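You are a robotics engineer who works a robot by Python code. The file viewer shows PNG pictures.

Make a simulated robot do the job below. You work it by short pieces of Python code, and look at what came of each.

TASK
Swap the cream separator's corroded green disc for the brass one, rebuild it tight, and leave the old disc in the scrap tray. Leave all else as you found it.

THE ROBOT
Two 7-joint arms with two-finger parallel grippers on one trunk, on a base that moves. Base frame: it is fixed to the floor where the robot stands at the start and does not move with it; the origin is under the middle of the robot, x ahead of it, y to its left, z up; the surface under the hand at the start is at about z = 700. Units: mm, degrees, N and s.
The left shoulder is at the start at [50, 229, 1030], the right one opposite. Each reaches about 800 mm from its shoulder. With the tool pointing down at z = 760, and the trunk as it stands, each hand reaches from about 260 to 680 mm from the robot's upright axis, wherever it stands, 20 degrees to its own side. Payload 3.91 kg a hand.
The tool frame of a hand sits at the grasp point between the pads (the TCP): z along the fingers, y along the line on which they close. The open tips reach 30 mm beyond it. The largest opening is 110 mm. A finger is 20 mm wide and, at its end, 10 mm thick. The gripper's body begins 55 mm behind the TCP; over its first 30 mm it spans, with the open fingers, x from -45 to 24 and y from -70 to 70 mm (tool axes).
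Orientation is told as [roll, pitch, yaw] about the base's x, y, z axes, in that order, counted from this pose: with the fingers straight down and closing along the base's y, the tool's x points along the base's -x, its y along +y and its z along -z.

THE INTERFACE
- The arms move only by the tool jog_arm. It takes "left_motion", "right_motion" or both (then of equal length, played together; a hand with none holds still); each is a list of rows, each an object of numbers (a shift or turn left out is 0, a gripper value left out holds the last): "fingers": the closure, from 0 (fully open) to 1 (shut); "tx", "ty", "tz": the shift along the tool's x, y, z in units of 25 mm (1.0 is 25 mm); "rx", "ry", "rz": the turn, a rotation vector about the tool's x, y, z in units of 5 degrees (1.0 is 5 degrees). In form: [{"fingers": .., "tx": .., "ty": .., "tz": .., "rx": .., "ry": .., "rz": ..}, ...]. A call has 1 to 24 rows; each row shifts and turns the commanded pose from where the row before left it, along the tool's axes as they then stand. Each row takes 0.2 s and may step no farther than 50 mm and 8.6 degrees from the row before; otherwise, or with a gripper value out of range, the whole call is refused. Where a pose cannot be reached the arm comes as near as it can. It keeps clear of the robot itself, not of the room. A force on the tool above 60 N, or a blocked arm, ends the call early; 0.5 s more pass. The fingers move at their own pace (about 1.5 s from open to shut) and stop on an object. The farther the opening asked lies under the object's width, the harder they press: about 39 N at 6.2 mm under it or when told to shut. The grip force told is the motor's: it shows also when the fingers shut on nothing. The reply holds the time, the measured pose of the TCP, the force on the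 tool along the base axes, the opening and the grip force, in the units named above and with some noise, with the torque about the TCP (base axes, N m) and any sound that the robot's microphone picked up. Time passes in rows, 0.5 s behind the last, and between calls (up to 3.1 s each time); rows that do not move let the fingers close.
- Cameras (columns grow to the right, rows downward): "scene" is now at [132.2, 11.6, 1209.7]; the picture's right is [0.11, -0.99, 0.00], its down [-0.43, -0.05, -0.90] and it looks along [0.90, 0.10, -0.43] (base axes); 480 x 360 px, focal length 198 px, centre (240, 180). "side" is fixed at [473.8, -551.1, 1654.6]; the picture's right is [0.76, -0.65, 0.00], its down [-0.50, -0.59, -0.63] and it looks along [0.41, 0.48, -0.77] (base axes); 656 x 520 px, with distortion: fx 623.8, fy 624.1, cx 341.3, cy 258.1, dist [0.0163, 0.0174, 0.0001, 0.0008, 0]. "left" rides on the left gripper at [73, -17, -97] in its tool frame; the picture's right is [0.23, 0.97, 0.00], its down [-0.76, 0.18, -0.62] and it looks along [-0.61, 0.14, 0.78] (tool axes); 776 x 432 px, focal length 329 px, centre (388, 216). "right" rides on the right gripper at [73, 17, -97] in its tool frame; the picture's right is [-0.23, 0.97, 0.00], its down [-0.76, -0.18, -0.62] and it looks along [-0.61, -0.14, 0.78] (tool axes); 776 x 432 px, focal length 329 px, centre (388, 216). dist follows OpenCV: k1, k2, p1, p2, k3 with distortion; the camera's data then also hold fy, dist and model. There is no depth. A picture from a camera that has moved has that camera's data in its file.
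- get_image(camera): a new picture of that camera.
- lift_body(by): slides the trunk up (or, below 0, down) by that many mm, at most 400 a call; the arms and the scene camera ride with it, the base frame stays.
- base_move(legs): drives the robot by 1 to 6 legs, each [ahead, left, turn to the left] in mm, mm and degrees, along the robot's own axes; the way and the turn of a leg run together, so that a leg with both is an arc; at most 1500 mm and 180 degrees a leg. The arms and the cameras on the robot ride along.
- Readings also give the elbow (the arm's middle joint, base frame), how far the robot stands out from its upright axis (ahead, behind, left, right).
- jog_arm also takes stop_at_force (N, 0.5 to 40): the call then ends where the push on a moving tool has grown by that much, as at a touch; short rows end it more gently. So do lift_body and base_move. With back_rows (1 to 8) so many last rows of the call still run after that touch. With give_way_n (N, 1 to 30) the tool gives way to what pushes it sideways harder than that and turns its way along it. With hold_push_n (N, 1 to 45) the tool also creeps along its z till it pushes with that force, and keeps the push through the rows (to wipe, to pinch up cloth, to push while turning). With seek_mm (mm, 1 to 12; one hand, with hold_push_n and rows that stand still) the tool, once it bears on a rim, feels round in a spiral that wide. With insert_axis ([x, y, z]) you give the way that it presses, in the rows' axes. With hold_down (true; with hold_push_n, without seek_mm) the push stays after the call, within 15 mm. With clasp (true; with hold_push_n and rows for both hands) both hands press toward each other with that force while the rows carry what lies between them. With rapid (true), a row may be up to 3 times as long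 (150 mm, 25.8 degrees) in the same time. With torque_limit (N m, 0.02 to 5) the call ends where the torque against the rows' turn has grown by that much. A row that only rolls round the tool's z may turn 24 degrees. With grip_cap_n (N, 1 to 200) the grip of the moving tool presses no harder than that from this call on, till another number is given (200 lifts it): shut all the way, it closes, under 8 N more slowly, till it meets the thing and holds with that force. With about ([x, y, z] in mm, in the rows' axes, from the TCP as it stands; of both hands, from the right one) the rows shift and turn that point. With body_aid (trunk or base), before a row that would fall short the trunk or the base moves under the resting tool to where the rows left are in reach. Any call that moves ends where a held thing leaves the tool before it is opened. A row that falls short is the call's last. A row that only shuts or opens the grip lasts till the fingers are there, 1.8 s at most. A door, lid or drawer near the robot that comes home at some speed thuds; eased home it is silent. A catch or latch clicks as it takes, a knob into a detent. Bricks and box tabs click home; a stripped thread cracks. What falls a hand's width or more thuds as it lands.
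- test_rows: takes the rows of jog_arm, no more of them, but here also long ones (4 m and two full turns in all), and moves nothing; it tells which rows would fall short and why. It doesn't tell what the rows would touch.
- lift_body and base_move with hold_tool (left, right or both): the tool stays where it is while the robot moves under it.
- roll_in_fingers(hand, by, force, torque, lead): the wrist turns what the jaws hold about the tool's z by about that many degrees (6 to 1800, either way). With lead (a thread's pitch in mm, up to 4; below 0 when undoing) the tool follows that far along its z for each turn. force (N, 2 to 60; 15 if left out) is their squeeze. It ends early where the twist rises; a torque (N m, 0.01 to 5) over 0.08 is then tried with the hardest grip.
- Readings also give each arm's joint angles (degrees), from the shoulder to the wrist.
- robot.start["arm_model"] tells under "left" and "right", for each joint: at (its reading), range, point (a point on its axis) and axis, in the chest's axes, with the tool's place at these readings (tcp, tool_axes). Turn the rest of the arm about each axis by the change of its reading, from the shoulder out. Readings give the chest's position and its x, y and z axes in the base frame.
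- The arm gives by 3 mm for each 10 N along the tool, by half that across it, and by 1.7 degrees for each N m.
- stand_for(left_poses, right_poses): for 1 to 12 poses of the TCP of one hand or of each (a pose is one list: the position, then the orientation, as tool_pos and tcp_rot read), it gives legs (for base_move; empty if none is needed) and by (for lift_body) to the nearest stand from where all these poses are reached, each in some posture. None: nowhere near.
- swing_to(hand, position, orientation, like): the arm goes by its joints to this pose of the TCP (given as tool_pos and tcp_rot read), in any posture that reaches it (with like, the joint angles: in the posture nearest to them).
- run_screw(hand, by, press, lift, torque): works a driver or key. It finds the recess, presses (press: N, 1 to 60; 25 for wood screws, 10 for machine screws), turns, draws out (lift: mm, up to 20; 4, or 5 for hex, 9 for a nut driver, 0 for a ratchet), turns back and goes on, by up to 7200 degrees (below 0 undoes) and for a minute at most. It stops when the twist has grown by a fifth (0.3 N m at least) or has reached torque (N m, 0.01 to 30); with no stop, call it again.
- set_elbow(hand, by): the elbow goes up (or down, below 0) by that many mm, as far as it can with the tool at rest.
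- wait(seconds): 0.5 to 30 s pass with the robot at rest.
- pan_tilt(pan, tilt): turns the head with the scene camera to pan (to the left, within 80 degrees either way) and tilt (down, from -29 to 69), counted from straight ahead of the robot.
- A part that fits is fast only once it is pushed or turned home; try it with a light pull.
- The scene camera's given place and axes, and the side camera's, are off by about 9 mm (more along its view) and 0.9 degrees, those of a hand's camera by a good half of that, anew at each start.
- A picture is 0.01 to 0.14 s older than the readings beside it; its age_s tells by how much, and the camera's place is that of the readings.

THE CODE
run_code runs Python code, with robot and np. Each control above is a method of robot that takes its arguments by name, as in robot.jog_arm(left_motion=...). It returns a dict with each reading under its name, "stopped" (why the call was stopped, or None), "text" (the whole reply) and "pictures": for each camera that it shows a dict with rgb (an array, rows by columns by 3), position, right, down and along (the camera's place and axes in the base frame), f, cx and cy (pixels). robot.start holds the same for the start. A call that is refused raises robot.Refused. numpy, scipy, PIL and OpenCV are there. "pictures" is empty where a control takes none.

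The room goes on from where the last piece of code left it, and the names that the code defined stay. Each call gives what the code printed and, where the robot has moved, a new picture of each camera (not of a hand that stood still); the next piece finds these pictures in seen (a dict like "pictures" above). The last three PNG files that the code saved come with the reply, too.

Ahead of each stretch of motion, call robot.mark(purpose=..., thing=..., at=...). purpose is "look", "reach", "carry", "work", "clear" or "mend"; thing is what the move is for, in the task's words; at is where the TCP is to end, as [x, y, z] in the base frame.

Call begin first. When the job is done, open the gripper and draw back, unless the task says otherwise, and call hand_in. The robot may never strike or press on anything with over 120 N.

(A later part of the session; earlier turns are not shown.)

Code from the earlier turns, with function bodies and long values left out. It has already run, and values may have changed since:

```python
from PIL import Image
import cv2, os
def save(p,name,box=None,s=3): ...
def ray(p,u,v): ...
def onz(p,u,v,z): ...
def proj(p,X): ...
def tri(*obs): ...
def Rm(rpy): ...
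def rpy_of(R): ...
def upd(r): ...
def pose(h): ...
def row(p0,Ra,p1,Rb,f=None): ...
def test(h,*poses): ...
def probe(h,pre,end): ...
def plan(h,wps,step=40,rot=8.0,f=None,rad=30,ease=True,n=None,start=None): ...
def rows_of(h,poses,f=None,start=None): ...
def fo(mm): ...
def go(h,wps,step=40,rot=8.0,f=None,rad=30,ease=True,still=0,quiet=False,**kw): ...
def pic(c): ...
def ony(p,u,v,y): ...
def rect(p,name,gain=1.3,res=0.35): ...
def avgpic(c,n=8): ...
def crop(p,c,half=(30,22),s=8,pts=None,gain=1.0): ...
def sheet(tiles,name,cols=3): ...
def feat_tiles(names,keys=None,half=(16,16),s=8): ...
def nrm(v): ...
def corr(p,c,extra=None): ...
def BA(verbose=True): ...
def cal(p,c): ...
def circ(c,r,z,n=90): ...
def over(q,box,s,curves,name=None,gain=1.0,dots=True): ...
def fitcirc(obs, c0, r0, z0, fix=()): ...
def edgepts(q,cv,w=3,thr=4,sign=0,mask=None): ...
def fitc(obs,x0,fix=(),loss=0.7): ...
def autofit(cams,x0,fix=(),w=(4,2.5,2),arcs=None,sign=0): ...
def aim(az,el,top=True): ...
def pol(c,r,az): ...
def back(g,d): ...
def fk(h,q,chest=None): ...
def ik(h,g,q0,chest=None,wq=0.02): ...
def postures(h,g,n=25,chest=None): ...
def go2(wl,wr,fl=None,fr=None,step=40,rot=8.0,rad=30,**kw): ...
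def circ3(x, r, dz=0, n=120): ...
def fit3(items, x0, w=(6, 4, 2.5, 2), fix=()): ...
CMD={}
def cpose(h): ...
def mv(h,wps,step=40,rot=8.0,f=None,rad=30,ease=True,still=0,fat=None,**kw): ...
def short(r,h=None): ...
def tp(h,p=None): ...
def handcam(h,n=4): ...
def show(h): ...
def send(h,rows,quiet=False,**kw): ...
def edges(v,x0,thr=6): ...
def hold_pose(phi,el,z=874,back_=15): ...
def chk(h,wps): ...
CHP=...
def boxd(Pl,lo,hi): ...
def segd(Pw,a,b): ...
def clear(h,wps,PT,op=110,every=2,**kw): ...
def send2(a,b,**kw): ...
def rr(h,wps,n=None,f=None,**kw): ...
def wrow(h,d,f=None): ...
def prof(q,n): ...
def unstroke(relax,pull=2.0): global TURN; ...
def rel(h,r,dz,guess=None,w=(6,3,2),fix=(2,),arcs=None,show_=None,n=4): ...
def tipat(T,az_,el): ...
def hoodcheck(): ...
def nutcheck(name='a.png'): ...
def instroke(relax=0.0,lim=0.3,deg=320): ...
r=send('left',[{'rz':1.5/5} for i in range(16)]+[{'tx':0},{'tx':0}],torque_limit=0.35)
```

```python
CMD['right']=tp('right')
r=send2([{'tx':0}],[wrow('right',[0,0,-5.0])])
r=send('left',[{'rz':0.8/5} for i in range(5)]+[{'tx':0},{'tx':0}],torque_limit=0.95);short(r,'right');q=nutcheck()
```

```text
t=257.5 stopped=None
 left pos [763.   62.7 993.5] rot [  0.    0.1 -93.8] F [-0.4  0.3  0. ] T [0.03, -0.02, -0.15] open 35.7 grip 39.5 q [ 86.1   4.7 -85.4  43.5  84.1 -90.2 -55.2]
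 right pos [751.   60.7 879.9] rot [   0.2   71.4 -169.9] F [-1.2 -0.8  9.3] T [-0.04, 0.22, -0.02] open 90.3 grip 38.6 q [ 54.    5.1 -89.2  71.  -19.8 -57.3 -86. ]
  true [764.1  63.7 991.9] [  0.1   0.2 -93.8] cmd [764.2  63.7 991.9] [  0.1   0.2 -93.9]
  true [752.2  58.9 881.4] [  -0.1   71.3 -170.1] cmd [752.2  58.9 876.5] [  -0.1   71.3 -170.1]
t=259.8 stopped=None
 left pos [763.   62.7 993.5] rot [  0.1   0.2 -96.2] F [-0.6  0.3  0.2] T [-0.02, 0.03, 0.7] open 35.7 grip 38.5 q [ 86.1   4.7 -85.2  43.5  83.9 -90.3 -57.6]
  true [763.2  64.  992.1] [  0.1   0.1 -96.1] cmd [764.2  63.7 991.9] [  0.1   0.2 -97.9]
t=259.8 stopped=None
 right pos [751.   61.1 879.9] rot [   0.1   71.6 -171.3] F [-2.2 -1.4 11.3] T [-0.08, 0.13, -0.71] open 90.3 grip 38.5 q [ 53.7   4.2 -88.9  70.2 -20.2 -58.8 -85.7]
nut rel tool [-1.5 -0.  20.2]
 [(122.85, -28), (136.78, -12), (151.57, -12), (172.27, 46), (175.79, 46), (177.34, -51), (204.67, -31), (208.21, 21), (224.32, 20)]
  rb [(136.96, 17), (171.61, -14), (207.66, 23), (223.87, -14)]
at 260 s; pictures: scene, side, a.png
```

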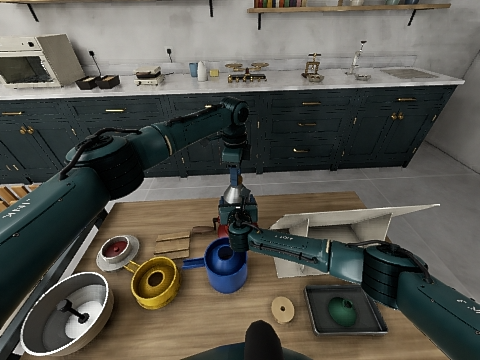

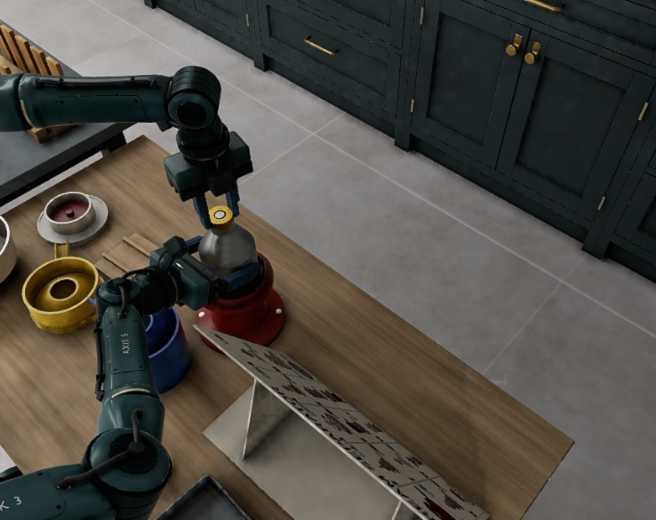

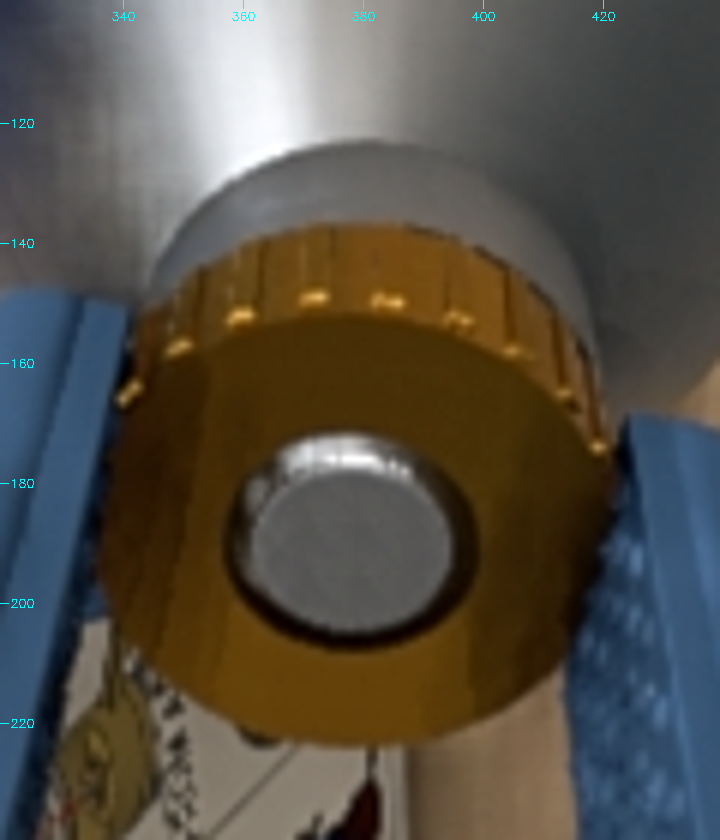

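```python
r=send('left',[{'rz':0.8/5} for i in range(10)]+[{'tx':0},{'tx':0}],torque_limit=0.25);short(r,'right');q=nutcheck()
```

```text
t=263.5 stopped=stopped in row 9 (left hand): the torque grew by the amount asked; the commanded pose is now the measured one
 left pos [763.3  62.7 993.5] rot [   0.1    0.2 -102. ] F [-1.1  0.5  1. ] T [0.01, 0.07, -0.01] open 35.7 grip 39.0 q [ 86.    4.7 -84.9  43.5  83.7 -90.5 -63.4]
  true [764.9  62.5 993.5] [   0.     0.1 -102. ] cmd [764.9  62.5 993.5] [   0.     0.1 -102. ]
t=263.5 stopped=stopped in row 9 (left hand): the torque grew by the amount asked; the commanded pose is now the measured one
 right pos [751.   61.2 879.9] rot [   0.    71.6 -171.7] F [-2.2  0.7  2. ] T [0.03, 0.08, -0.06] open 90.3 grip 38.7 q [ 53.7   4.1 -88.8  70.2 -20.2 -59.2 -85.6]
nut rel tool [-1.7  0.1 20.8]
 [(122.58, -34), (135.63, -14), (148.71, 11), (151.35, -13), (172.19, 36), (175.66, 55), (177.32, -55), (204.6, -33), (208.14, 20), (224.96, 20)]
  rb [(136.59, 20), (151.48, -8), (171.68, -14), (207.63, 24), (223.93, -15)]
at 264 s; pictures: scene, left, side, a.png
```

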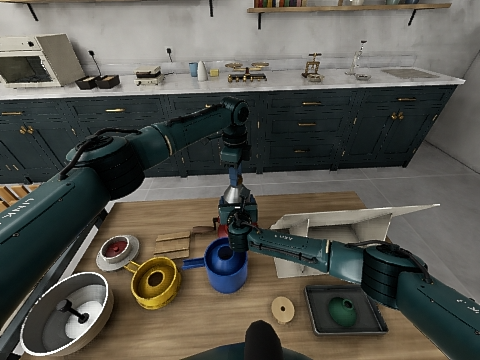

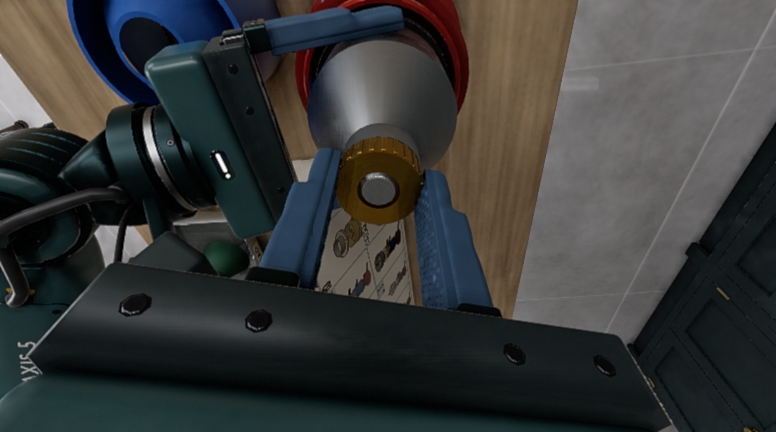

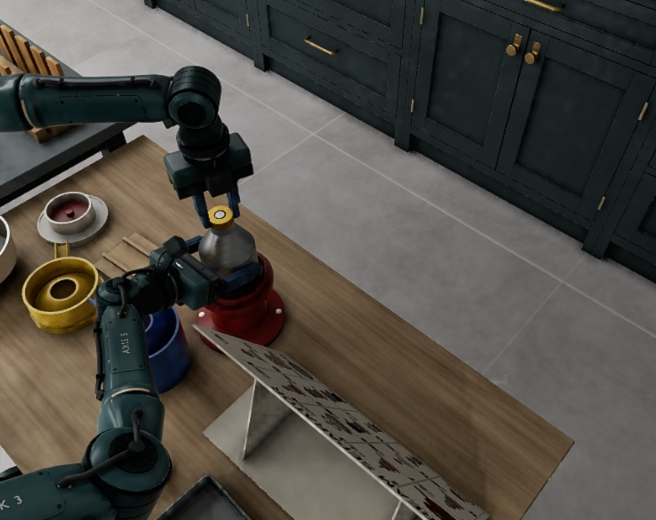

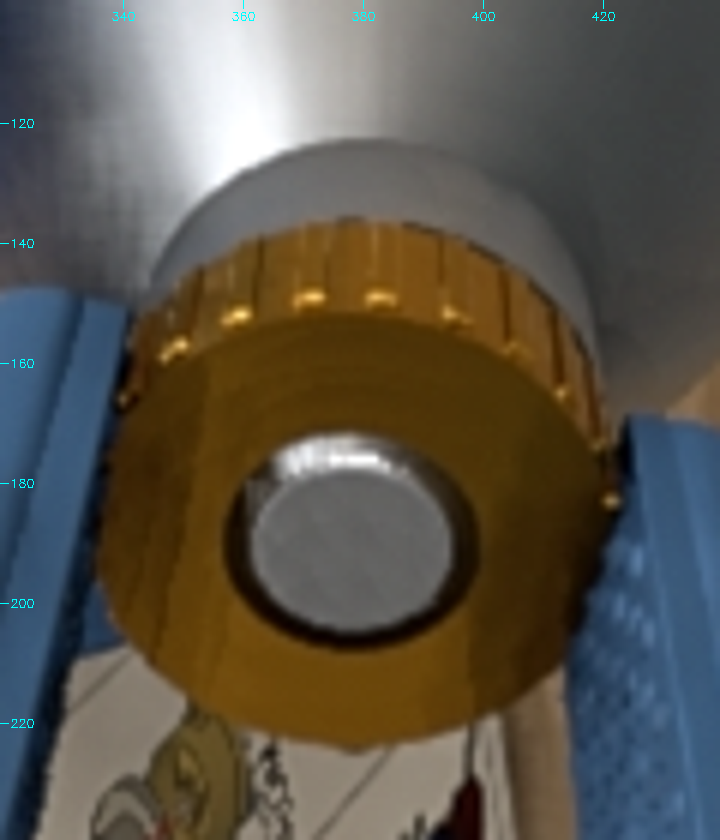

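```python
CMD['right']=tp('right');CMD['left']=tp('left')
print(CMD['right'][0],rpy_of(CMD['right'][1]),CMD['left'][0],rpy_of(CMD['left'][1]))
Image.fromarray(avgpic('side',4)['rgb']).resize((1312,1040),Image.BICUBIC).save('a.png')
Image.fromarray(avgpic('scene',4)['rgb']).resize((1200,900),Image.BICUBIC).save('b.png')
Hn=list(CMD['right'][0])+list(rpy_of(CMD['right'][1]))
RPARK=[540,-130,1015]+aim(50,0)
path=[back(Hn,110),[585,5,960]+aim(20,-18),[545,-60,1000]+aim(35,-8),RPARK]
print(back(Hn,110))
chk('right',path)
clear('right',path,CHP,every=1,step=35)
```

```text
[752.5  59.6 880. ] [  -0.2   71.6 -172. ] [764.9  62.5 993.5] [   0.     0.1 -102. ]
[np.float64(649.2246861804147), np.float64(44.6070483932252), np.float64(914.8345146795165), np.float64(-0.240900593086206), np.float64(71.56152868255786), np.float64(-171.98724258134817)]
every row is in reach
[737.2  57.4 885.2] fing 52 body 46 cam 78 wrist 68 fore 59 [ 53.2   5.8 -89.   74.7 -20.2 -61.8 -86.3] 0.0
[706.6  52.9 895.5] fing 44 body 46 cam 78 wrist 73 fore 79 [ 52.1   8.8 -89.5  83.8 -20.4 -67.8 -87.8] 0.0
[676.   48.5 905.8] fing 44 body 46 cam 78 wrist 82 fore 102 [ 51.1  11.2 -90.1  91.9 -21.  -73.5 -89.1] 0.0
[647.4  41.  918. ] fing 40 body 43 cam 81 wrist 94 fore 123 [ 50.3  13.9 -90.8  99.9 -21.6 -78.2 -90.5] 0.0
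[622.5  28.1 933.6] fing 30 body 43 cam 87 wrist 100 fore 141 [ 50.9  19.2 -91.9 109.2 -21.4 -78.1 -92.4] 0.0
[599.   13.1 950.3] fing 21 body 57 cam 101 wrist 111 fore 161 [ 51.8  24.8 -93.  117.9 -20.9 -77.2 -94.1] 0.0
[579.1  -6.1 966.3] fing 10 body 74 cam 117 wrist 123 fore 180 [ 52.7  31.8 -94.4 125.5 -22.7 -73.3 -94.3] 0.0
[563.4 -30.  981.6] fing 8 body 87 cam 135 wrist 136 fore 194 [ 53.1  40.7 -96.  131.4 -28.4 -65.1 -92.1] 0.0
[550.  -55.6 995.6] fing 22 body 96 cam 152 wrist 149 fore 205 [ 53.2  50.5 -96.9 135.4 -35.8 -54.7 -87.8] 0.0
[ 543.4  -84.  1005.1] fing 33 body 95 cam 159 wrist 153 fore 205 [ 52.3  60.8 -95.7 136.1 -47.3 -40.6 -77.4] 0.0
[ 541.1 -114.7 1011.7] fing 40 body 89 cam 160 wrist 150 fore 198 [ 51.2  69.6 -93.5 133.5 -70.8 -28.6 -53.6] 0.0
[ 540. -130. 1015.] fing 44 body 85 cam 160 wrist 148 fore 194 [ 52.6  73.1 -94.4 131.5 -88.5 -26.3 -35.2] 0.0
at 264 s; pictures: scene, side, a.png, b.png
```

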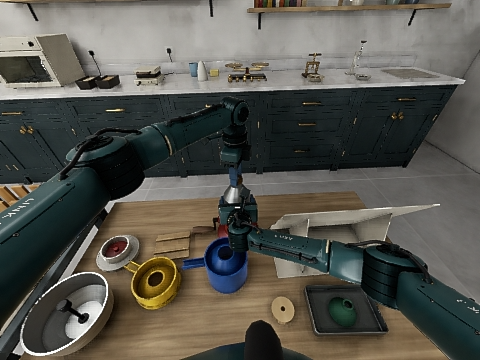

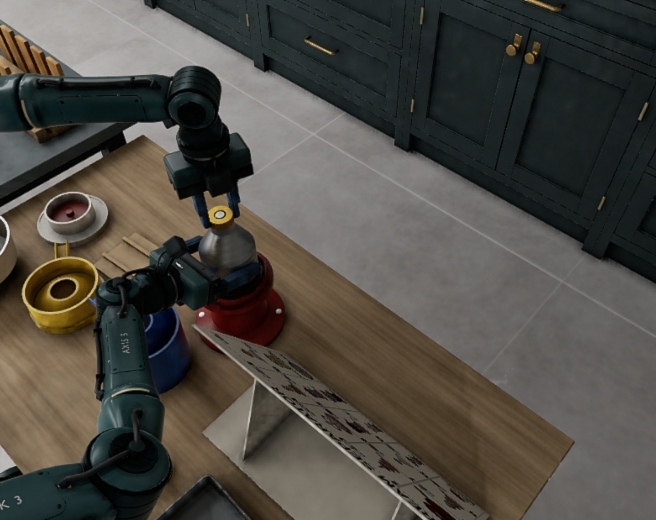

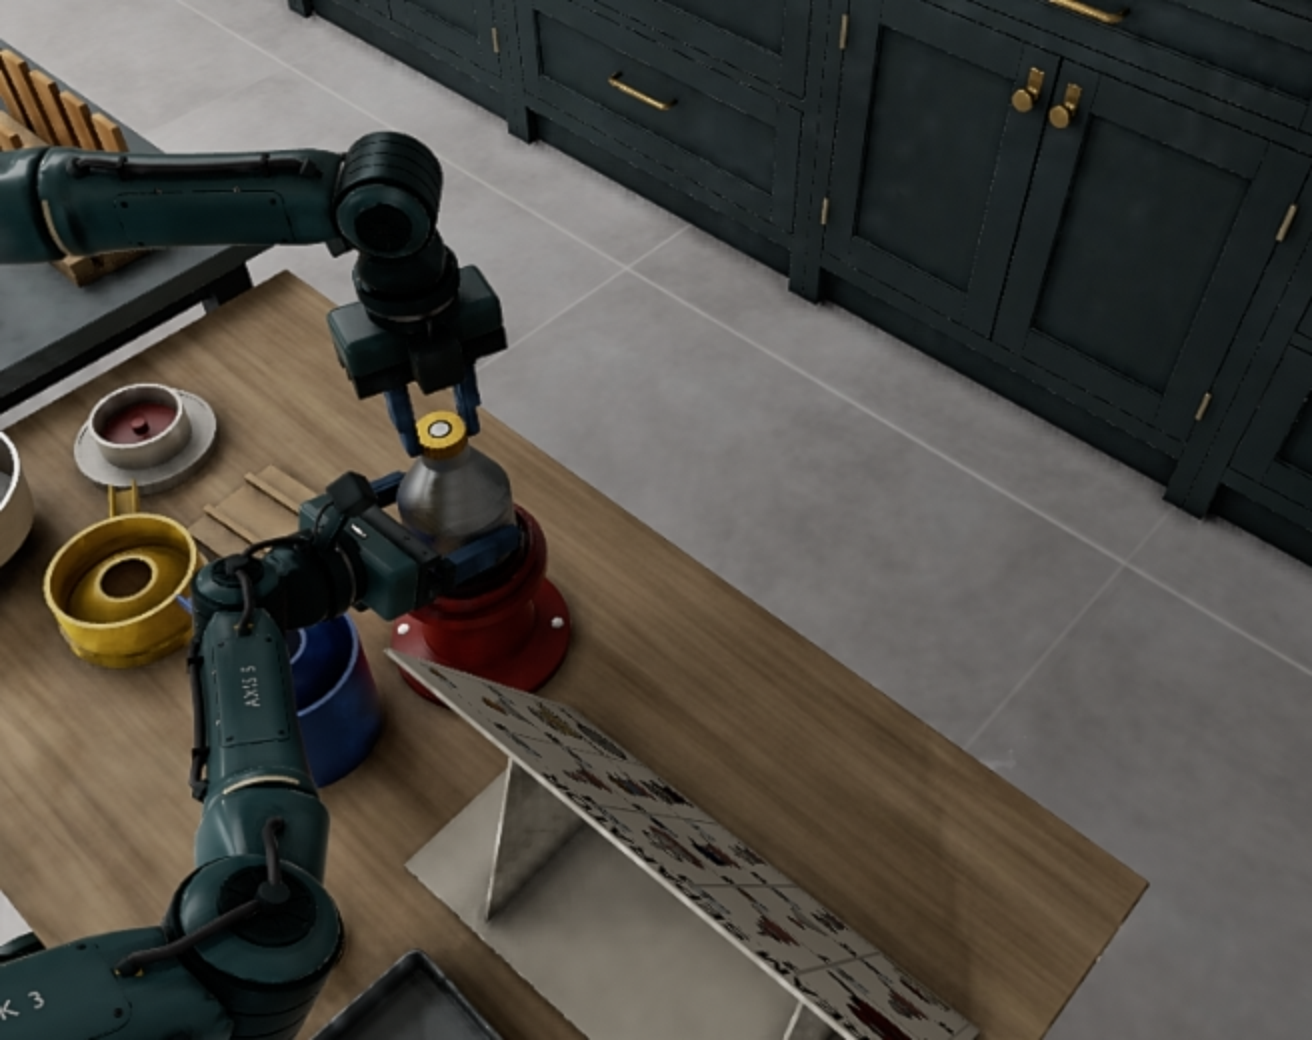

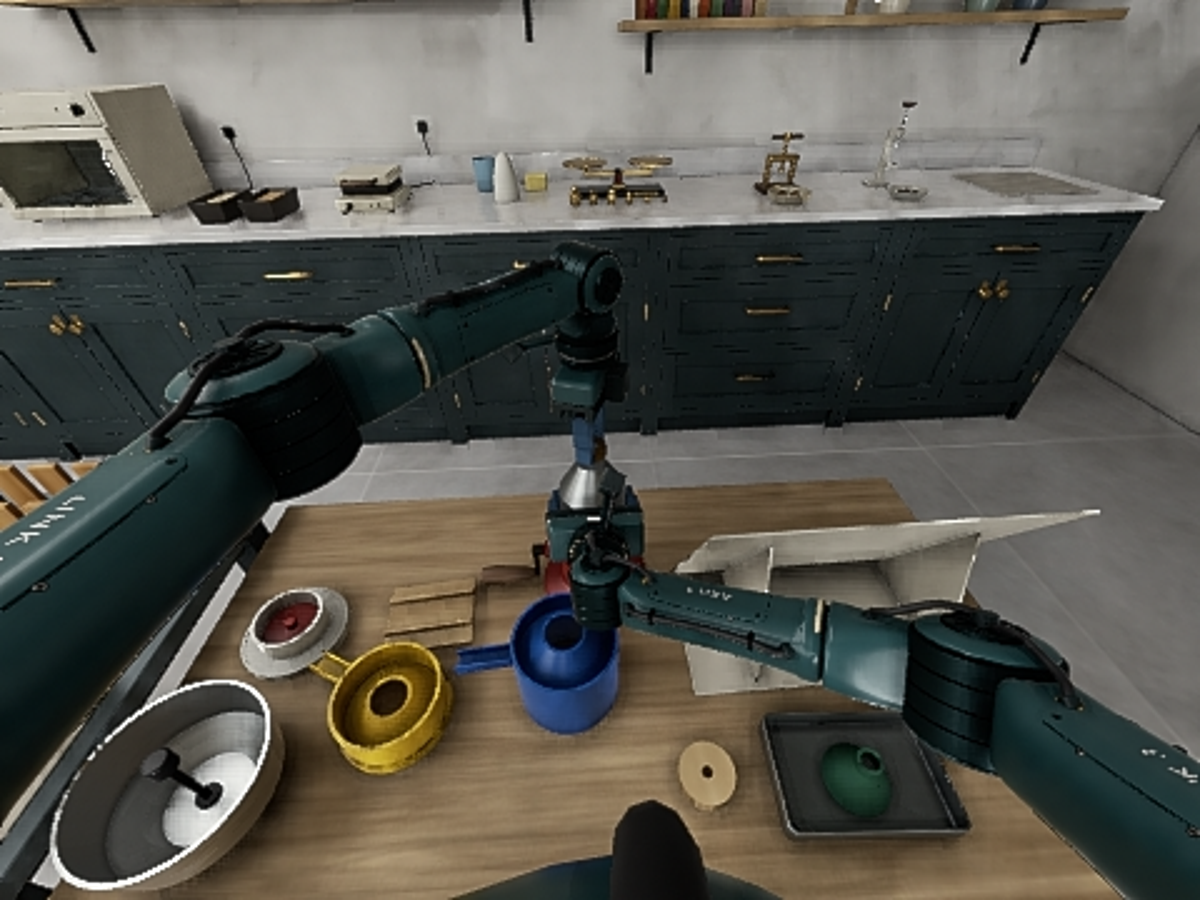

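```python
path=[back(Hn,120),[585,35,985]+aim(14,-24),[540,-20,1025]+aim(28,-10),RPARK]
chk('right',path)
clear('right',path,CHP,every=1,step=35)
print()
clear('right',path,CHP,op=40,every=1,step=35)
print(fo(110),fo(40))
```

```text
every row is in reach
[736.7  57.3 885.4] fing 52 body 46 cam 78 wrist 68 fore 59 [ 53.2   5.8 -89.   74.8 -20.2 -61.9 -86.3] 0.0
[705.1  52.7 896. ] fing 44 body 46 cam 78 wrist 73 fore 80 [ 52.1   9.  -89.5  84.2 -20.5 -68.1 -87.9] 0.0
[673.5  48.1 906.7] fing 44 body 46 cam 78 wrist 84 fore 104 [ 51.   11.4 -90.2  92.5 -21.1 -73.9 -89.2] 0.0
[643.9  43.8 920.2] fing 44 body 47 cam 86 wrist 100 fore 127 [ 50.1  13.1 -90.7 100.1 -21.6 -79.6 -90.8] 0.0
[620.   40.3 942.2] fing 43 body 58 cam 103 wrist 113 fore 145 [ 51.1  15.3 -90.1 108.4 -18.  -83.2 -94.5] 0.0
[598.8  36.7 968. ] fing 43 body 76 cam 126 wrist 132 fore 163 [ 52.6  16.9 -88.7 116.  -13.4 -87.  -98.3] 0.0
[579.1  25.8 989.6] fing 39 body 92 cam 145 wrist 147 fore 176 [  53.7   20.5  -88.6  123.6  -12.1  -87.7 -100.1] 0.0
[ 561.3    6.1 1006. ] fing 36 body 102 cam 159 wrist 155 fore 194 [ 53.9  28.  -91.1 131.1 -18.1 -82.2 -99.3] 0.0
[ 546.3  -16.7 1019. ] fing 45 body 111 cam 173 wrist 164 fore 221 [ 53.8  36.8 -93.7 136.8 -25.5 -73.9 -97.2] 0.0
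[ 540.1  -46.2 1022.6] fing 49 body 108 cam 177 wrist 166 fore 221 [ 53.8  48.7 -95.1 139.5 -32.4 -59.4 -91.7] 0.0
[ 540.   -79.7 1019.6] fing 47 body 99 cam 171 wrist 160 fore 212 [ 52.4  60.6 -94.2 138.3 -44.4 -41.9 -80.1] 0.0
[ 540.  -113.2 1016.5] fing 45 body 90 cam 164 wrist 152 fore 200 [ 50.3  69.8 -92.  134.3 -69.3 -28.4 -55. ] 0.0
[ 540. -130. 1015.] fing 44 body 85 cam 160 wrist 148 fore 194 [ 51.5  73.1 -93.2 131.5 -88.6 -26.  -35.2] 0.0

[736.7  57.3 885.4] fing 84 body 46 cam 78 wrist 68 fore 59 [ 53.2   5.8 -89.   74.8 -20.2 -61.9 -86.3] 0.0
[705.1  52.7 896. ] fing 79 body 46 cam 78 wrist 73 fore 80 [ 52.1   9.  -89.5  84.2 -20.5 -68.1 -87.9] 0.0
[673.5  48.1 906.7] fing 79 body 46 cam 78 wrist 84 fore 104 [ 51.   11.4 -90.2  92.5 -21.1 -73.9 -89.2] 0.0
[643.9  43.8 920.2] fing 79 body 47 cam 86 wrist 100 fore 127 [ 50.1  13.1 -90.7 100.1 -21.6 -79.6 -90.8] 0.0
[620.   40.3 942.2] fing 78 body 58 cam 103 wrist 113 fore 145 [ 51.1  15.3 -90.1 108.4 -18.  -83.2 -94.5] 0.0
[598.8  36.7 968. ] fing 78 body 76 cam 126 wrist 132 fore 163 [ 52.6  16.9 -88.7 116.  -13.4 -87.  -98.3] 0.0
[579.1  25.8 989.6] fing 73 body 92 cam 145 wrist 147 fore 176 [  53.7   20.5  -88.6  123.6  -12.1  -87.7 -100.1] 0.0
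[ 561.3    6.1 1006. ] fing 67 body 102 cam 159 wrist 155 fore 194 [ 53.9  28.  -91.1 131.1 -18.1 -82.2 -99.3] 0.0
[ 546.3  -16.7 1019. ] fing 66 body 111 cam 173 wrist 164 fore 221 [ 53.8  36.8 -93.7 136.8 -25.5 -73.9 -97.2] 0.0
[ 540.1  -46.2 1022.6] fing 62 body 108 cam 177 wrist 166 fore 221 [ 53.8  48.7 -95.1 139.5 -32.4 -59.4 -91.7] 0.0
[ 540.   -79.7 1019.6] fing 58 body 99 cam 171 wrist 160 fore 212 [ 52.4  60.6 -94.2 138.3 -44.4 -41.9 -80.1] 0.0
[ 540.  -113.2 1016.5] fing 59 body 90 cam 164 wrist 152 fore 200 [ 50.3  69.8 -92.  134.3 -69.3 -28.4 -55. ] 0.0
[ 540. -130. 1015.] fing 59 body 85 cam 160 wrist 148 fore 194 [ 51.5  73.1 -93.2 131.5 -88.6 -26.  -35.2] 0.0
0.0 0.6363636363636364
at 264 s; pictures: scene, side
```

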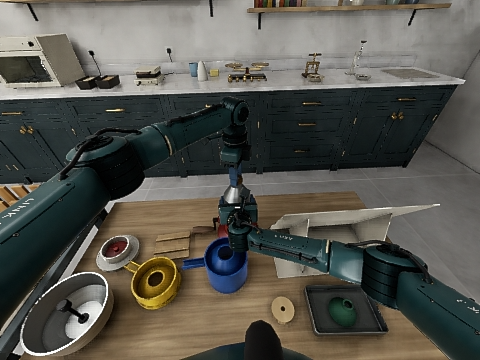

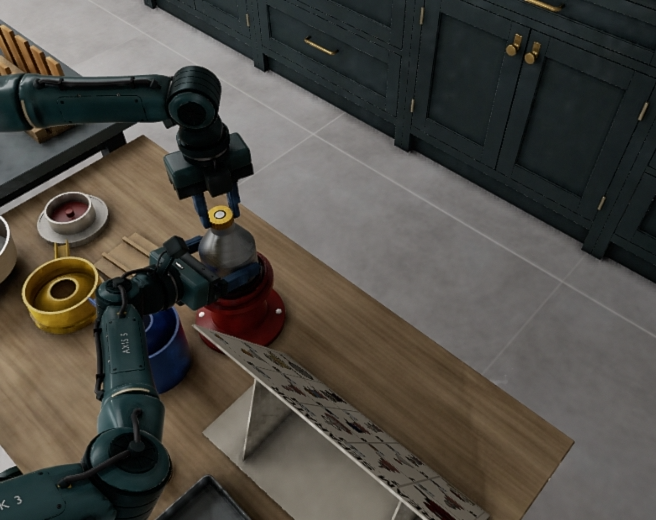

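```python
robot.mark(purpose='clear',thing='drum nut and hood',at=[540,-130,1015])
r=send2([{'fingers':fo(52)}],[{'fingers':0.0}])
print(r['left_opening'],r['right_opening'])
CMD['right']=tp('right');CMD['left']=tp('left')
pl=CMD['left'][0]
lw=[[pl[0],pl[1],1032,0,0,-98],[670,185,1035,0,0,-10],[539.4,121.9,868,0,0,54.5]]
Lr=rr('left',lw,step=40,rot=8.0,rad=35)
Rr_=rr('right',path,step=35,rot=7)
print(len(Lr),len(Rr_))
chk('left',lw)
PL=plan('left',lw,start=cpose('left'),rad=35);PR=plan('right',path,start=cpose('right'),step=35,rot=7)
for i in range(len(PL)):
    j=min(i,len(PR)-1);print(i,PL[i][0],rpy_of(PL[i][1])[2].round(0),PR[j][0],round(np.linalg.norm(PL[i][0]-PR[j][0])))
```

```text
t=265.0 stopped=None
 left pos [763.1  62.6 993.7] rot [   0.1    0.2 -101.9] F [-0.4  0.4  0.1] T [-0.03, -0.01, 0.0] open 51.6 grip 0.0 q [ 86.    4.9 -84.8  43.9  83.6 -90.5 -63.1]
 right pos [753.2  60.7 880.1] rot [   0.    71.6 -171.7] F [0.6 0.2 1.2] T [0.02, -0.02, 0.01] open 109.9 grip 0.1 q [ 53.6   4.  -88.9  69.9 -20.4 -59.  -85.5]
  true [764.7  62.4 993.8] [   0.     0.1 -101.9] cmd [764.9  62.5 993.5] [   0.     0.1 -102. ]
  true [752.6  59.6 880.1] [  -0.3   71.6 -172.2] cmd [752.5  59.6 880. ] [  -0.2   71.6 -172. ]
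51.6 109.9
22 14
left hand would fall short: row 3 (row 3: the arm would meet the other arm; short by 30.0 mm and 8.0 degrees; the last pose is in reach with the trunk moved by -50.0 mm; with body_aid the robot looks for a place from which the rows are in reach)
0 [ 764.7   62.4 1012.9] -100.0 [737.2  57.4 885.3] 131
1 [ 757.1   72.2 1029.1] -94.0 [706.4  52.9 895.7] 144
2 [ 751.4   79.6 1031.6] -87.0 [675.5  48.4 906. ] 150
3 [ 744.2   89.  1032.6] -79.0 [646.3  44.2 918.7] 157
4 [ 736.    99.6 1032.9] -71.0 [622.4  40.6 939.3] 159
5 [ 727.8  110.2 1033.2] -64.0 [601.7  37.5 964.5] 161
6 [ 719.6  120.8 1033.4] -56.0 [582.5  28.5 986.1] 172
7 [ 711.4  131.4 1033.7] -48.0 [ 567.2   13.3 1000.8] 189
8 [ 703.2  142.1 1033.9] -41.0 [ 552.6   -5.2 1013.8] 212
9 [ 695.   152.7 1034.2] -33.0 [ 542.8  -27.  1021.6] 236
10 [ 686.8  162.9 1034.2] -26.0 [ 540.   -55.2 1021.8] 263
11 [ 678.6  170.5 1032.3] -18.0 [ 540.   -85.1 1019.1] 291
12 [ 670.5  175.4 1028.4] -10.0 [ 540.  -115.  1016.4] 319
13 [ 655.2  177.1 1015.5] -3.0 [ 540. -130. 1015.] 328
14 [639.8 170.4 996.3] 5.0 [ 540. -130. 1015.] 317
15 [624.3 162.9 976.6] 13.0 [ 540. -130. 1015.] 307
16 [608.9 155.5 956.8] 20.0 [ 540. -130. 1015.] 299
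17 [593.4 148.  937.1] 28.0 [ 540. -130. 1015.] 294
18 [578.  140.5 917.4] 35.0 [ 540. -130. 1015.] 290
19 [562.6 133.1 897.6] 43.0 [ 540. -130. 1015.] 289
20 [547.1 125.6 877.9] 51.0 [ 540. -130. 1015.] 290
21 [539.4 121.9 868. ] 54.0 [ 540. -130. 1015.] 292
at 265 s; pictures: scene, right, left, side
```

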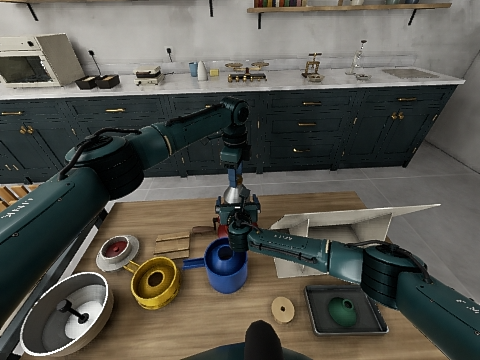

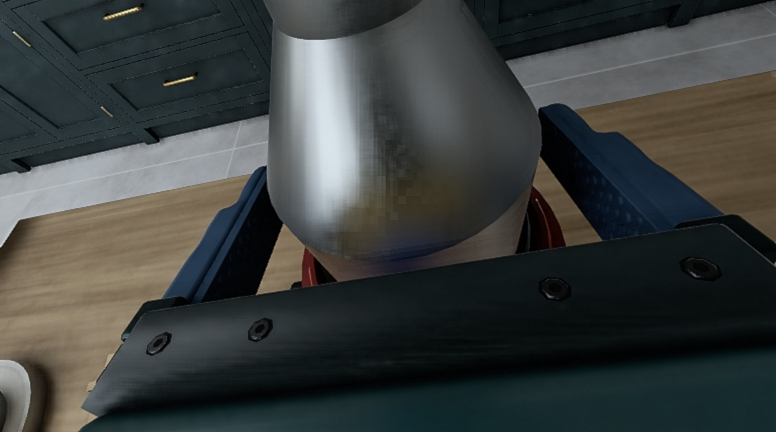

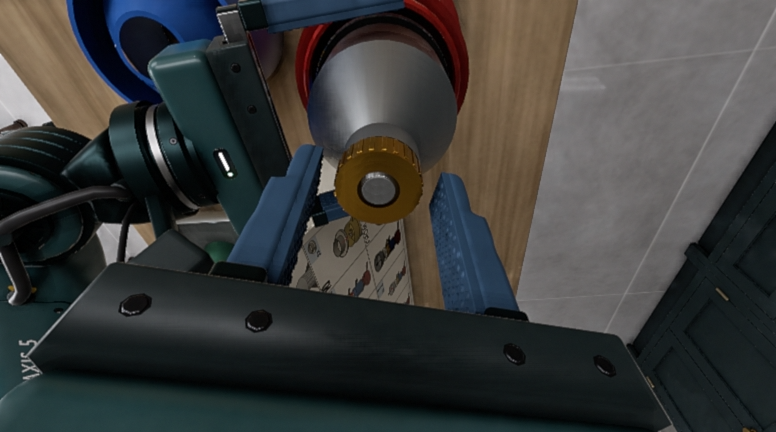

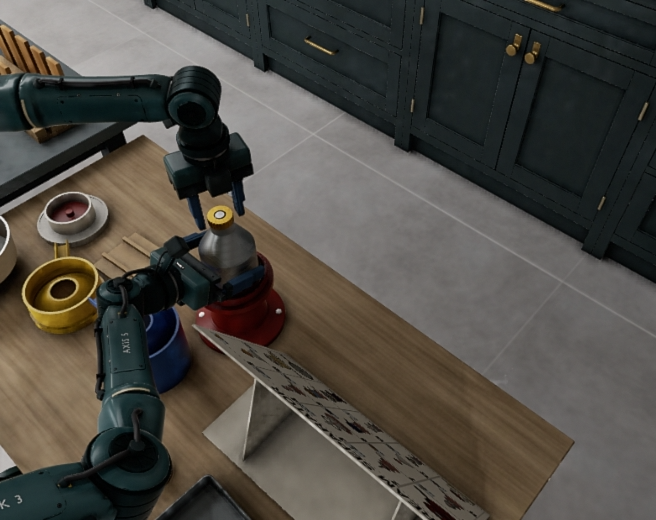

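```python
Lr=rr('left',lw,step=40,rot=8.0,rad=35)
Rr_=rr('right',path,step=35,rot=7)
Rr_=Rr_+[{'tx':0.} for i in range(len(Lr)-len(Rr_))]
Lr[3]['fingers']=fo(11)
t=robot.test_rows(left_motion=Lr,right_motion=Rr_)['text'];print(t)
if t.startswith('every row'):
    robot.mark(purpose='reach',thing='blue spout',at=[539.4,121.9,823.7])
    r=send2(Lr,Rr_)
```

```text
every row is in reach
t=269.9 stopped=None
 left pos [536.2 121.2 868.1] rot [-0.1  0.  54.6] F [-0.1  0.1  0.4] T [0.01, 0.01, 0.0] open 11.9 grip 0.0 q [ 63.3  38.  -86.6 111.7  65.6 -85.6 128.6]
 right pos [ 541.  -128.3 1014.6] rot [  -4.5   89.8 -134.2] F [ 0.4 -0.1 -0.7] T [-0.01, 0.0, 0.02] open 109.9 grip 0.0 q [ 43.9  73.1 -84.7 131.6 -89.5 -23.4 -35.2]
  true [538.1 121.7 867.3] [-0.1 -0.1 54.6] cmd [539.4 121.9 868. ] [ 0.   0.  54.5]
  true [ 541.9 -129.8 1014.8] [  -1.7   89.8 -131.4] cmd [ 540. -130. 1015.] [130.  90.   0.]
at 270 s; pictures: scene, right, left, side
```

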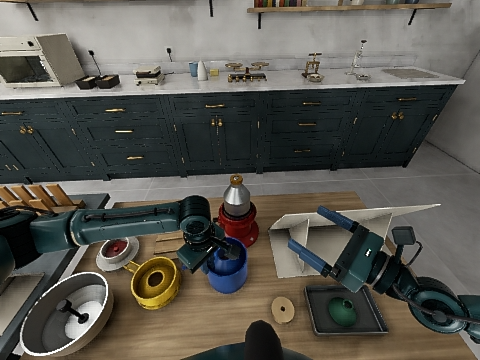

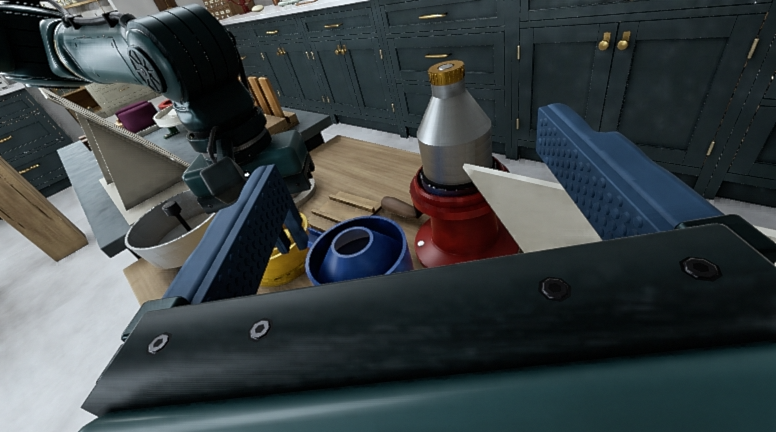

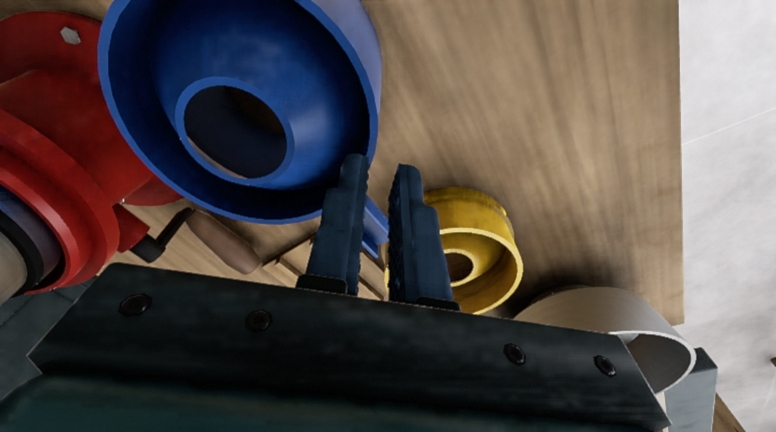

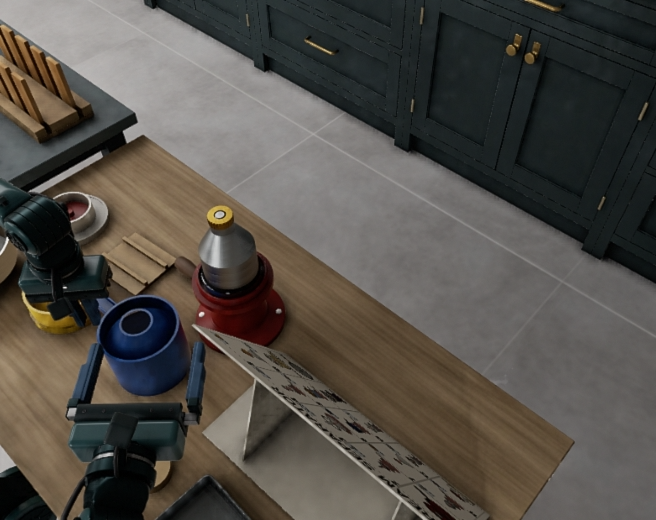

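```python
Lb0=handcam('left',6);Rd=handcam('right',6);p,R=tp('left');print(p,rpy_of(R))
x=fit3([(Lb0,64,0,None),(Lb0,60,0,None)],[590,85,810,0,0],fix=(3,4));print(x)
xb=x[0]
x2=fit3([(Lb0,64,0,None),(Lb0,60,0,None),(Lb0,22,15.5,None)],xb,fix=(3,4));print(x2)
print('rel tool',R.T@(xb[:3]-p), 'az of TCP', np.degrees(np.arctan2(p[1]-xb[1],p[0]-xb[0])),np.hypot(p[1]-xb[1],p[0]-xb[0]))
over(Lb0,(80,0,460,280),3,[circ3(xb,64),circ3(xb,60),circ3(xb,22,15.5)],'a.png',1.6)
Image.fromarray(Rd['rgb']).crop((380,40,560,280)).resize((720,960),Image.BICUBIC).save('b.png')
```

```text
[538.1 121.7 867.3] [-0.1 -0.1 54.6]
(array([588.9,  84.9, 811.6,   0. ,   0. ]), 0.49, 77)
(array([588.7,  84.7, 811.5,   0. ,   0. ]), 0.72, 125)
rel tool [  0.6 -62.7  55.8] az of TCP 144.0784263890251 62.74343599512416
at 270 s; pictures: a.png, b.png
```

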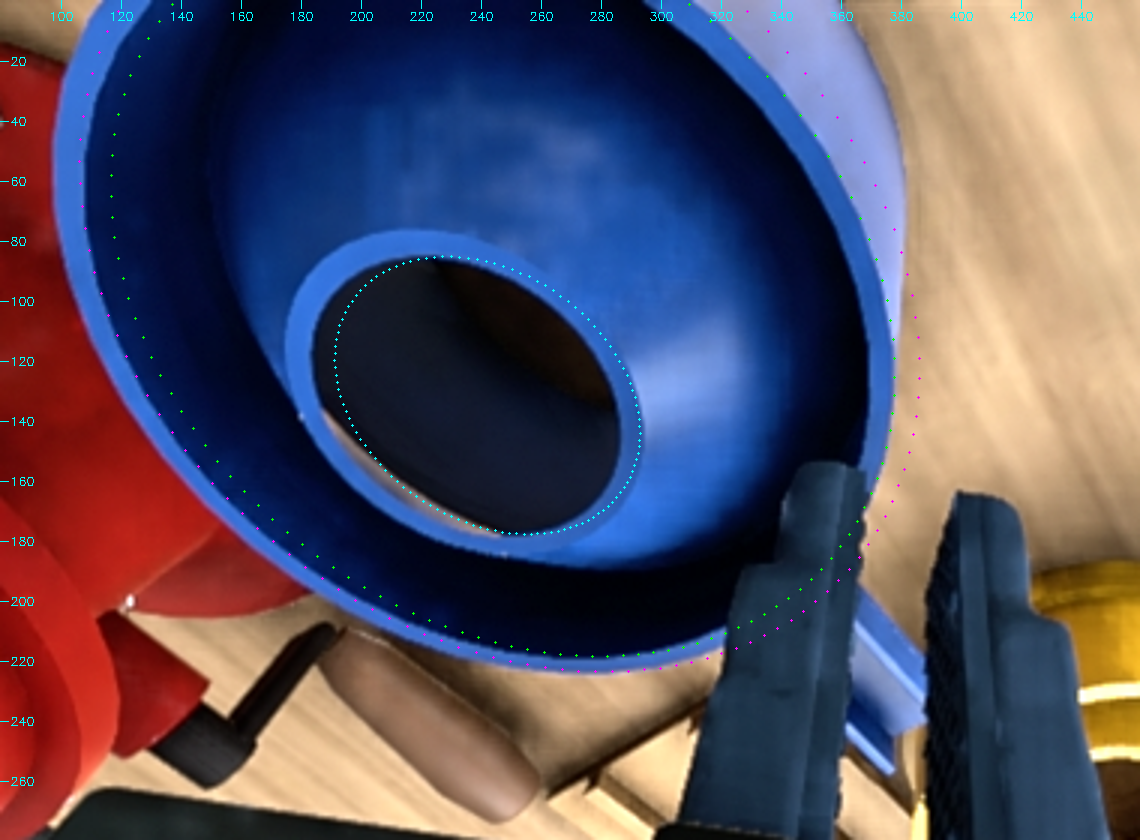

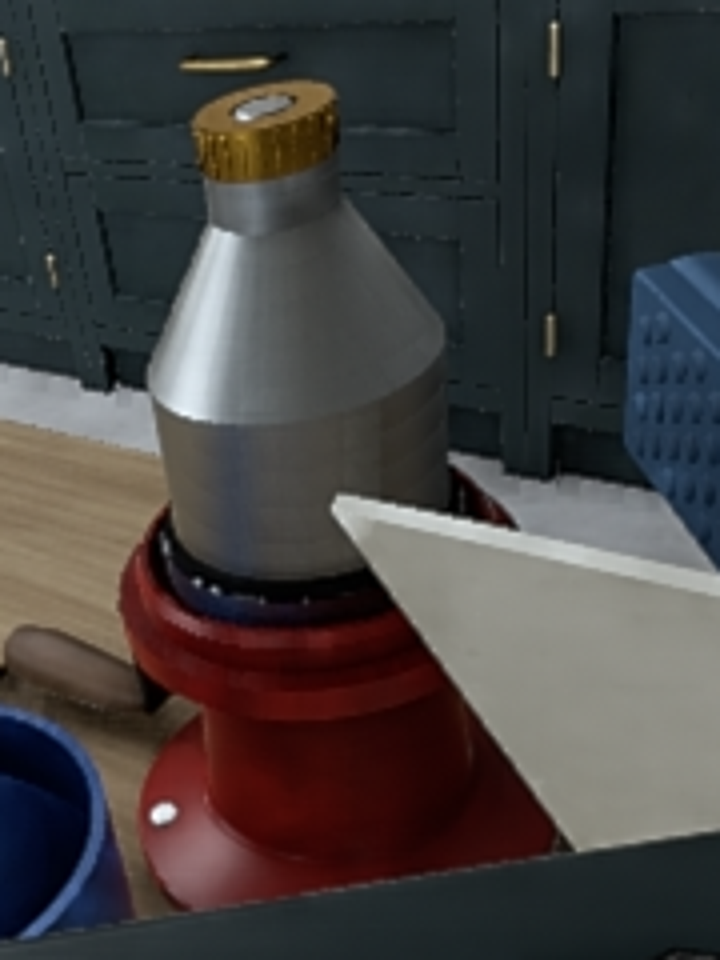

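```python
def bestfit(items,x0,span=5,st=2.5,fix=(3,4),w=(4,2.5,2)):
    res=[]
    for dx in np.arange(-span,span+.1,st):
        for dy in np.arange(-span,span+.1,st):
            try:
                x=fit3(items,np.array(x0,float)+[dx,dy,0,0,0],w=w,fix=fix);res.append(x)
            except Exception as e: pass
    res.sort(key=lambda x:-x[2]/(0.3+x[1]));return res
res=bestfit([(Lb0,64,0,None),(Lb0,60,0,None),(Lb0,22,15.5,None)],[591,83,810.5,0,0],span=2.5)
for x in res[:5]: print(x)
xb=res[0][0]
print('rel tool',R.T@(xb[:3]-p), 'az of TCP', np.degrees(np.arctan2(p[1]-xb[1],p[0]-xb[0])),np.hypot(p[1]-xb[1],p[0]-xb[0]))
over(Lb0,(80,0,460,280),3,[circ3(xb,64),circ3(xb,60),circ3(xb,22,15.5)],'a.png',1.6)
```

```text
(array([593.1,  83.9, 811.6,   0. ,   0. ]), 0.28, 228)
(array([593.1,  83.9, 811.6,   0. ,   0. ]), 0.32, 230)
(array([593.9,  85.1, 806.4,   0. ,   0. ]), 0.43, 157)
(array([588.9,  80.9, 812.4,   0. ,   0. ]), 0.38, 97)
(array([588.8,  85.2, 811.3,   0. ,   0. ]), 0.61, 122)
rel tool [ -1.  -66.7  55.8] az of TCP 145.5425904935531 66.73711157242109
at 270 s; pictures: a.png
```

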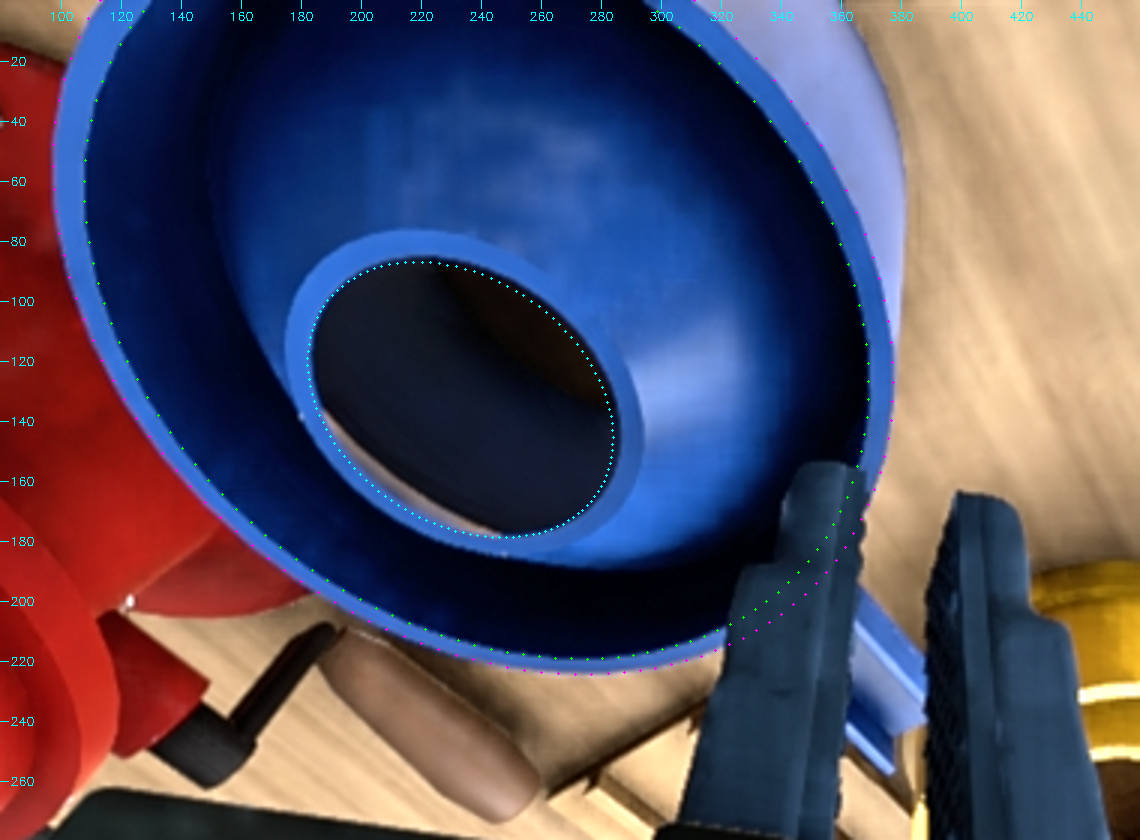

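```python
tiles=[]
for n in ['Lblu0','Lblu1','Lblu2','Lblu3','Lblu4']:
    q=globals().get(n)
    if q is None: continue
    tiles.append(cv2.resize(np.clip(q['rgb']*1.5,0,255).astype(np.uint8),(620,345)))
    # TCP from calibrated picture
    print(n,q['position'].round(1), q['along'].round(3))
sheet(tiles,'a.png',2)
print(Lb0['position'],Lb0['along'],p)
```

```text
Lblu0 [ 676.2   28.7 1042.8] [ 0.2  0.6 -0.8]
Lblu1 [ 676.3   28.9 1043.5] [ 0.2  0.6 -0.8]
Lblu2 [ 677.1   26.9 1083.7] [ 0.2  0.6 -0.8]
Lblu3 [502.   52.5 924.4] [ 0.3  0.6 -0.8]
Lblu4 [503.4  53.5 922. ] [ 0.3  0.6 -0.8]
[503.8  51.7 965.1] [ 0.2  0.6 -0.8] [538.1 121.7 867.3]
at 270 s; pictures: a.png
```

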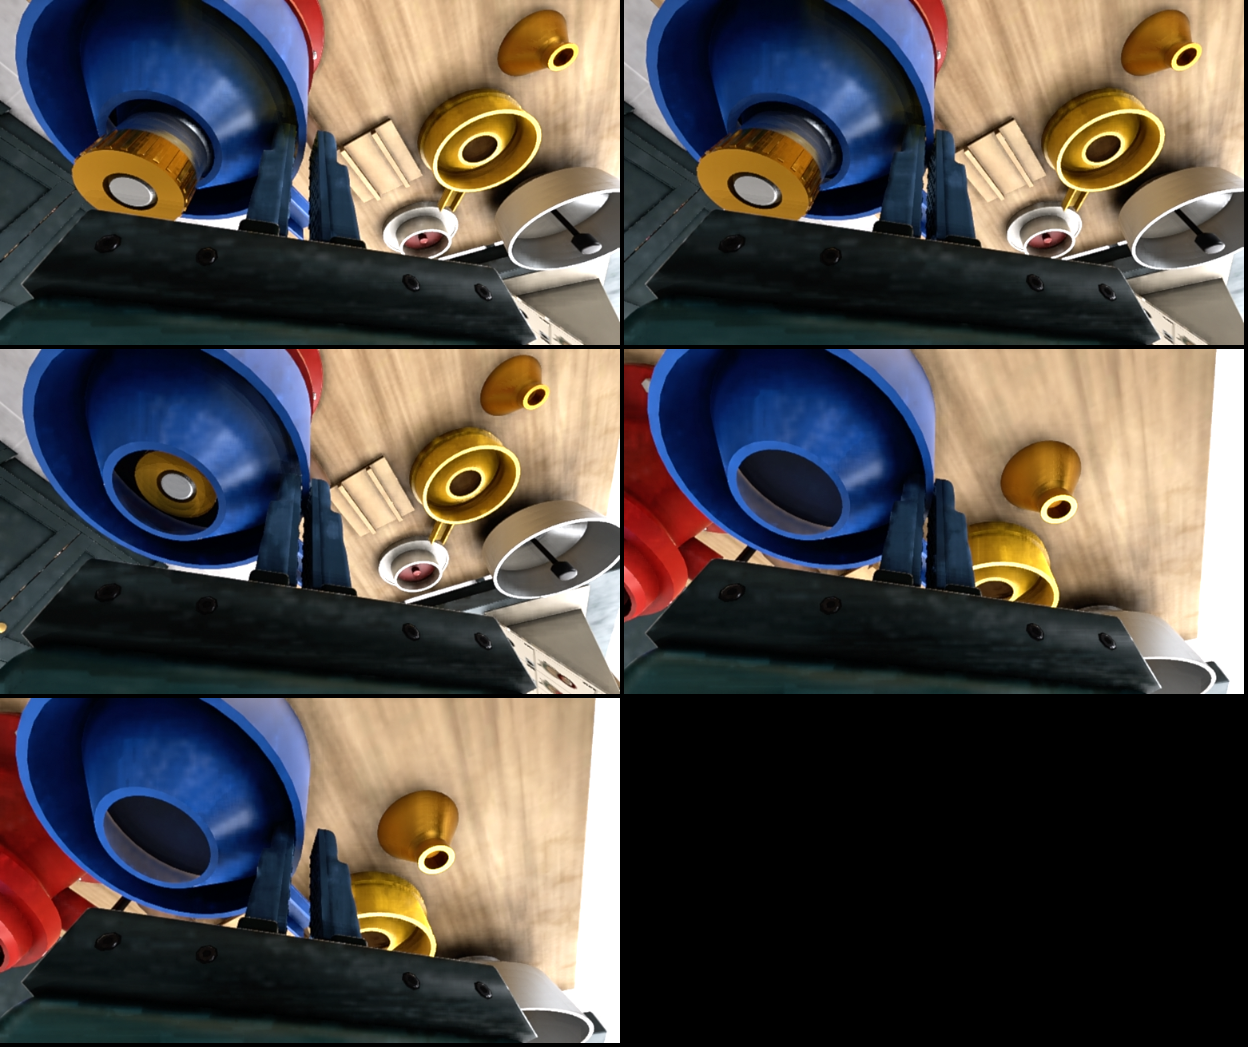

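```python
def camR(q): return np.stack([q['right'],q['down'],q['along']],1)
_A=camR(Lb0);_Rct=_A.T@R;_pct=_A.T@(p-Lb0['position'])
def toolof(q):
    A=camR(q);return q['position']+A@_pct,A@_Rct
for n in ['Lblu0','Lblu1','Lblu2','Lblu3','Lblu4']:
    q=globals()[n];pp,RR=toolof(q)
    g=pp+RR@np.array([0,-63,15.])
    res=bestfit([(q,64,0,None),(q,60,0,None)]+([(q,22,15.5,None)] if n>'Lblu1' else []),list(g)+[0,0],span=2.5,fix=(3,4) if n!='Lblu2' else ())
    x=res[0];print(n,pp,rpy_of(RR),x,'tool',RR.T@(x[0][:3]-pp))
```

```text
Lblu0 [710.6  98.6 945. ] [-0.1 -0.1 54.5] (array([762.2,  61.6, 930.5,   0. ,   0. ]), 0.26, 141) tool [  0.2 -63.5  14.6]
Lblu1 [710.6  98.6 945.5] [-0.1 -0.  54.5] (array([761.2,  63.2, 930.5,   0. ,   0. ]), 0.29, 141) tool [ -0.5 -61.7  15.1]
Lblu2 [711.2  96.8 985.8] [ 0.1 -0.  54.4] (array([760.4,  61. , 970.5,   0.1,  -0.7]), 0.27, 249) tool [  0.5 -60.9  15.2]
Lblu3 [537.9 120.4 825.7] [-1.6  0.3 54.6] (array([587.9,  85.4, 814.5,   0. ,   0. ]), 0.45, 161) tool [ -0.4 -60.7  12.9]
Lblu4 [539.3 121.4 823.3] [-1.6  0.3 54.6] (array([592.2,  83.5, 810.3,   0. ,   0. ]), 0.26, 191) tool [  0.2 -64.7  14.8]
at 270 s; pictures: none, as the robot has not moved
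```

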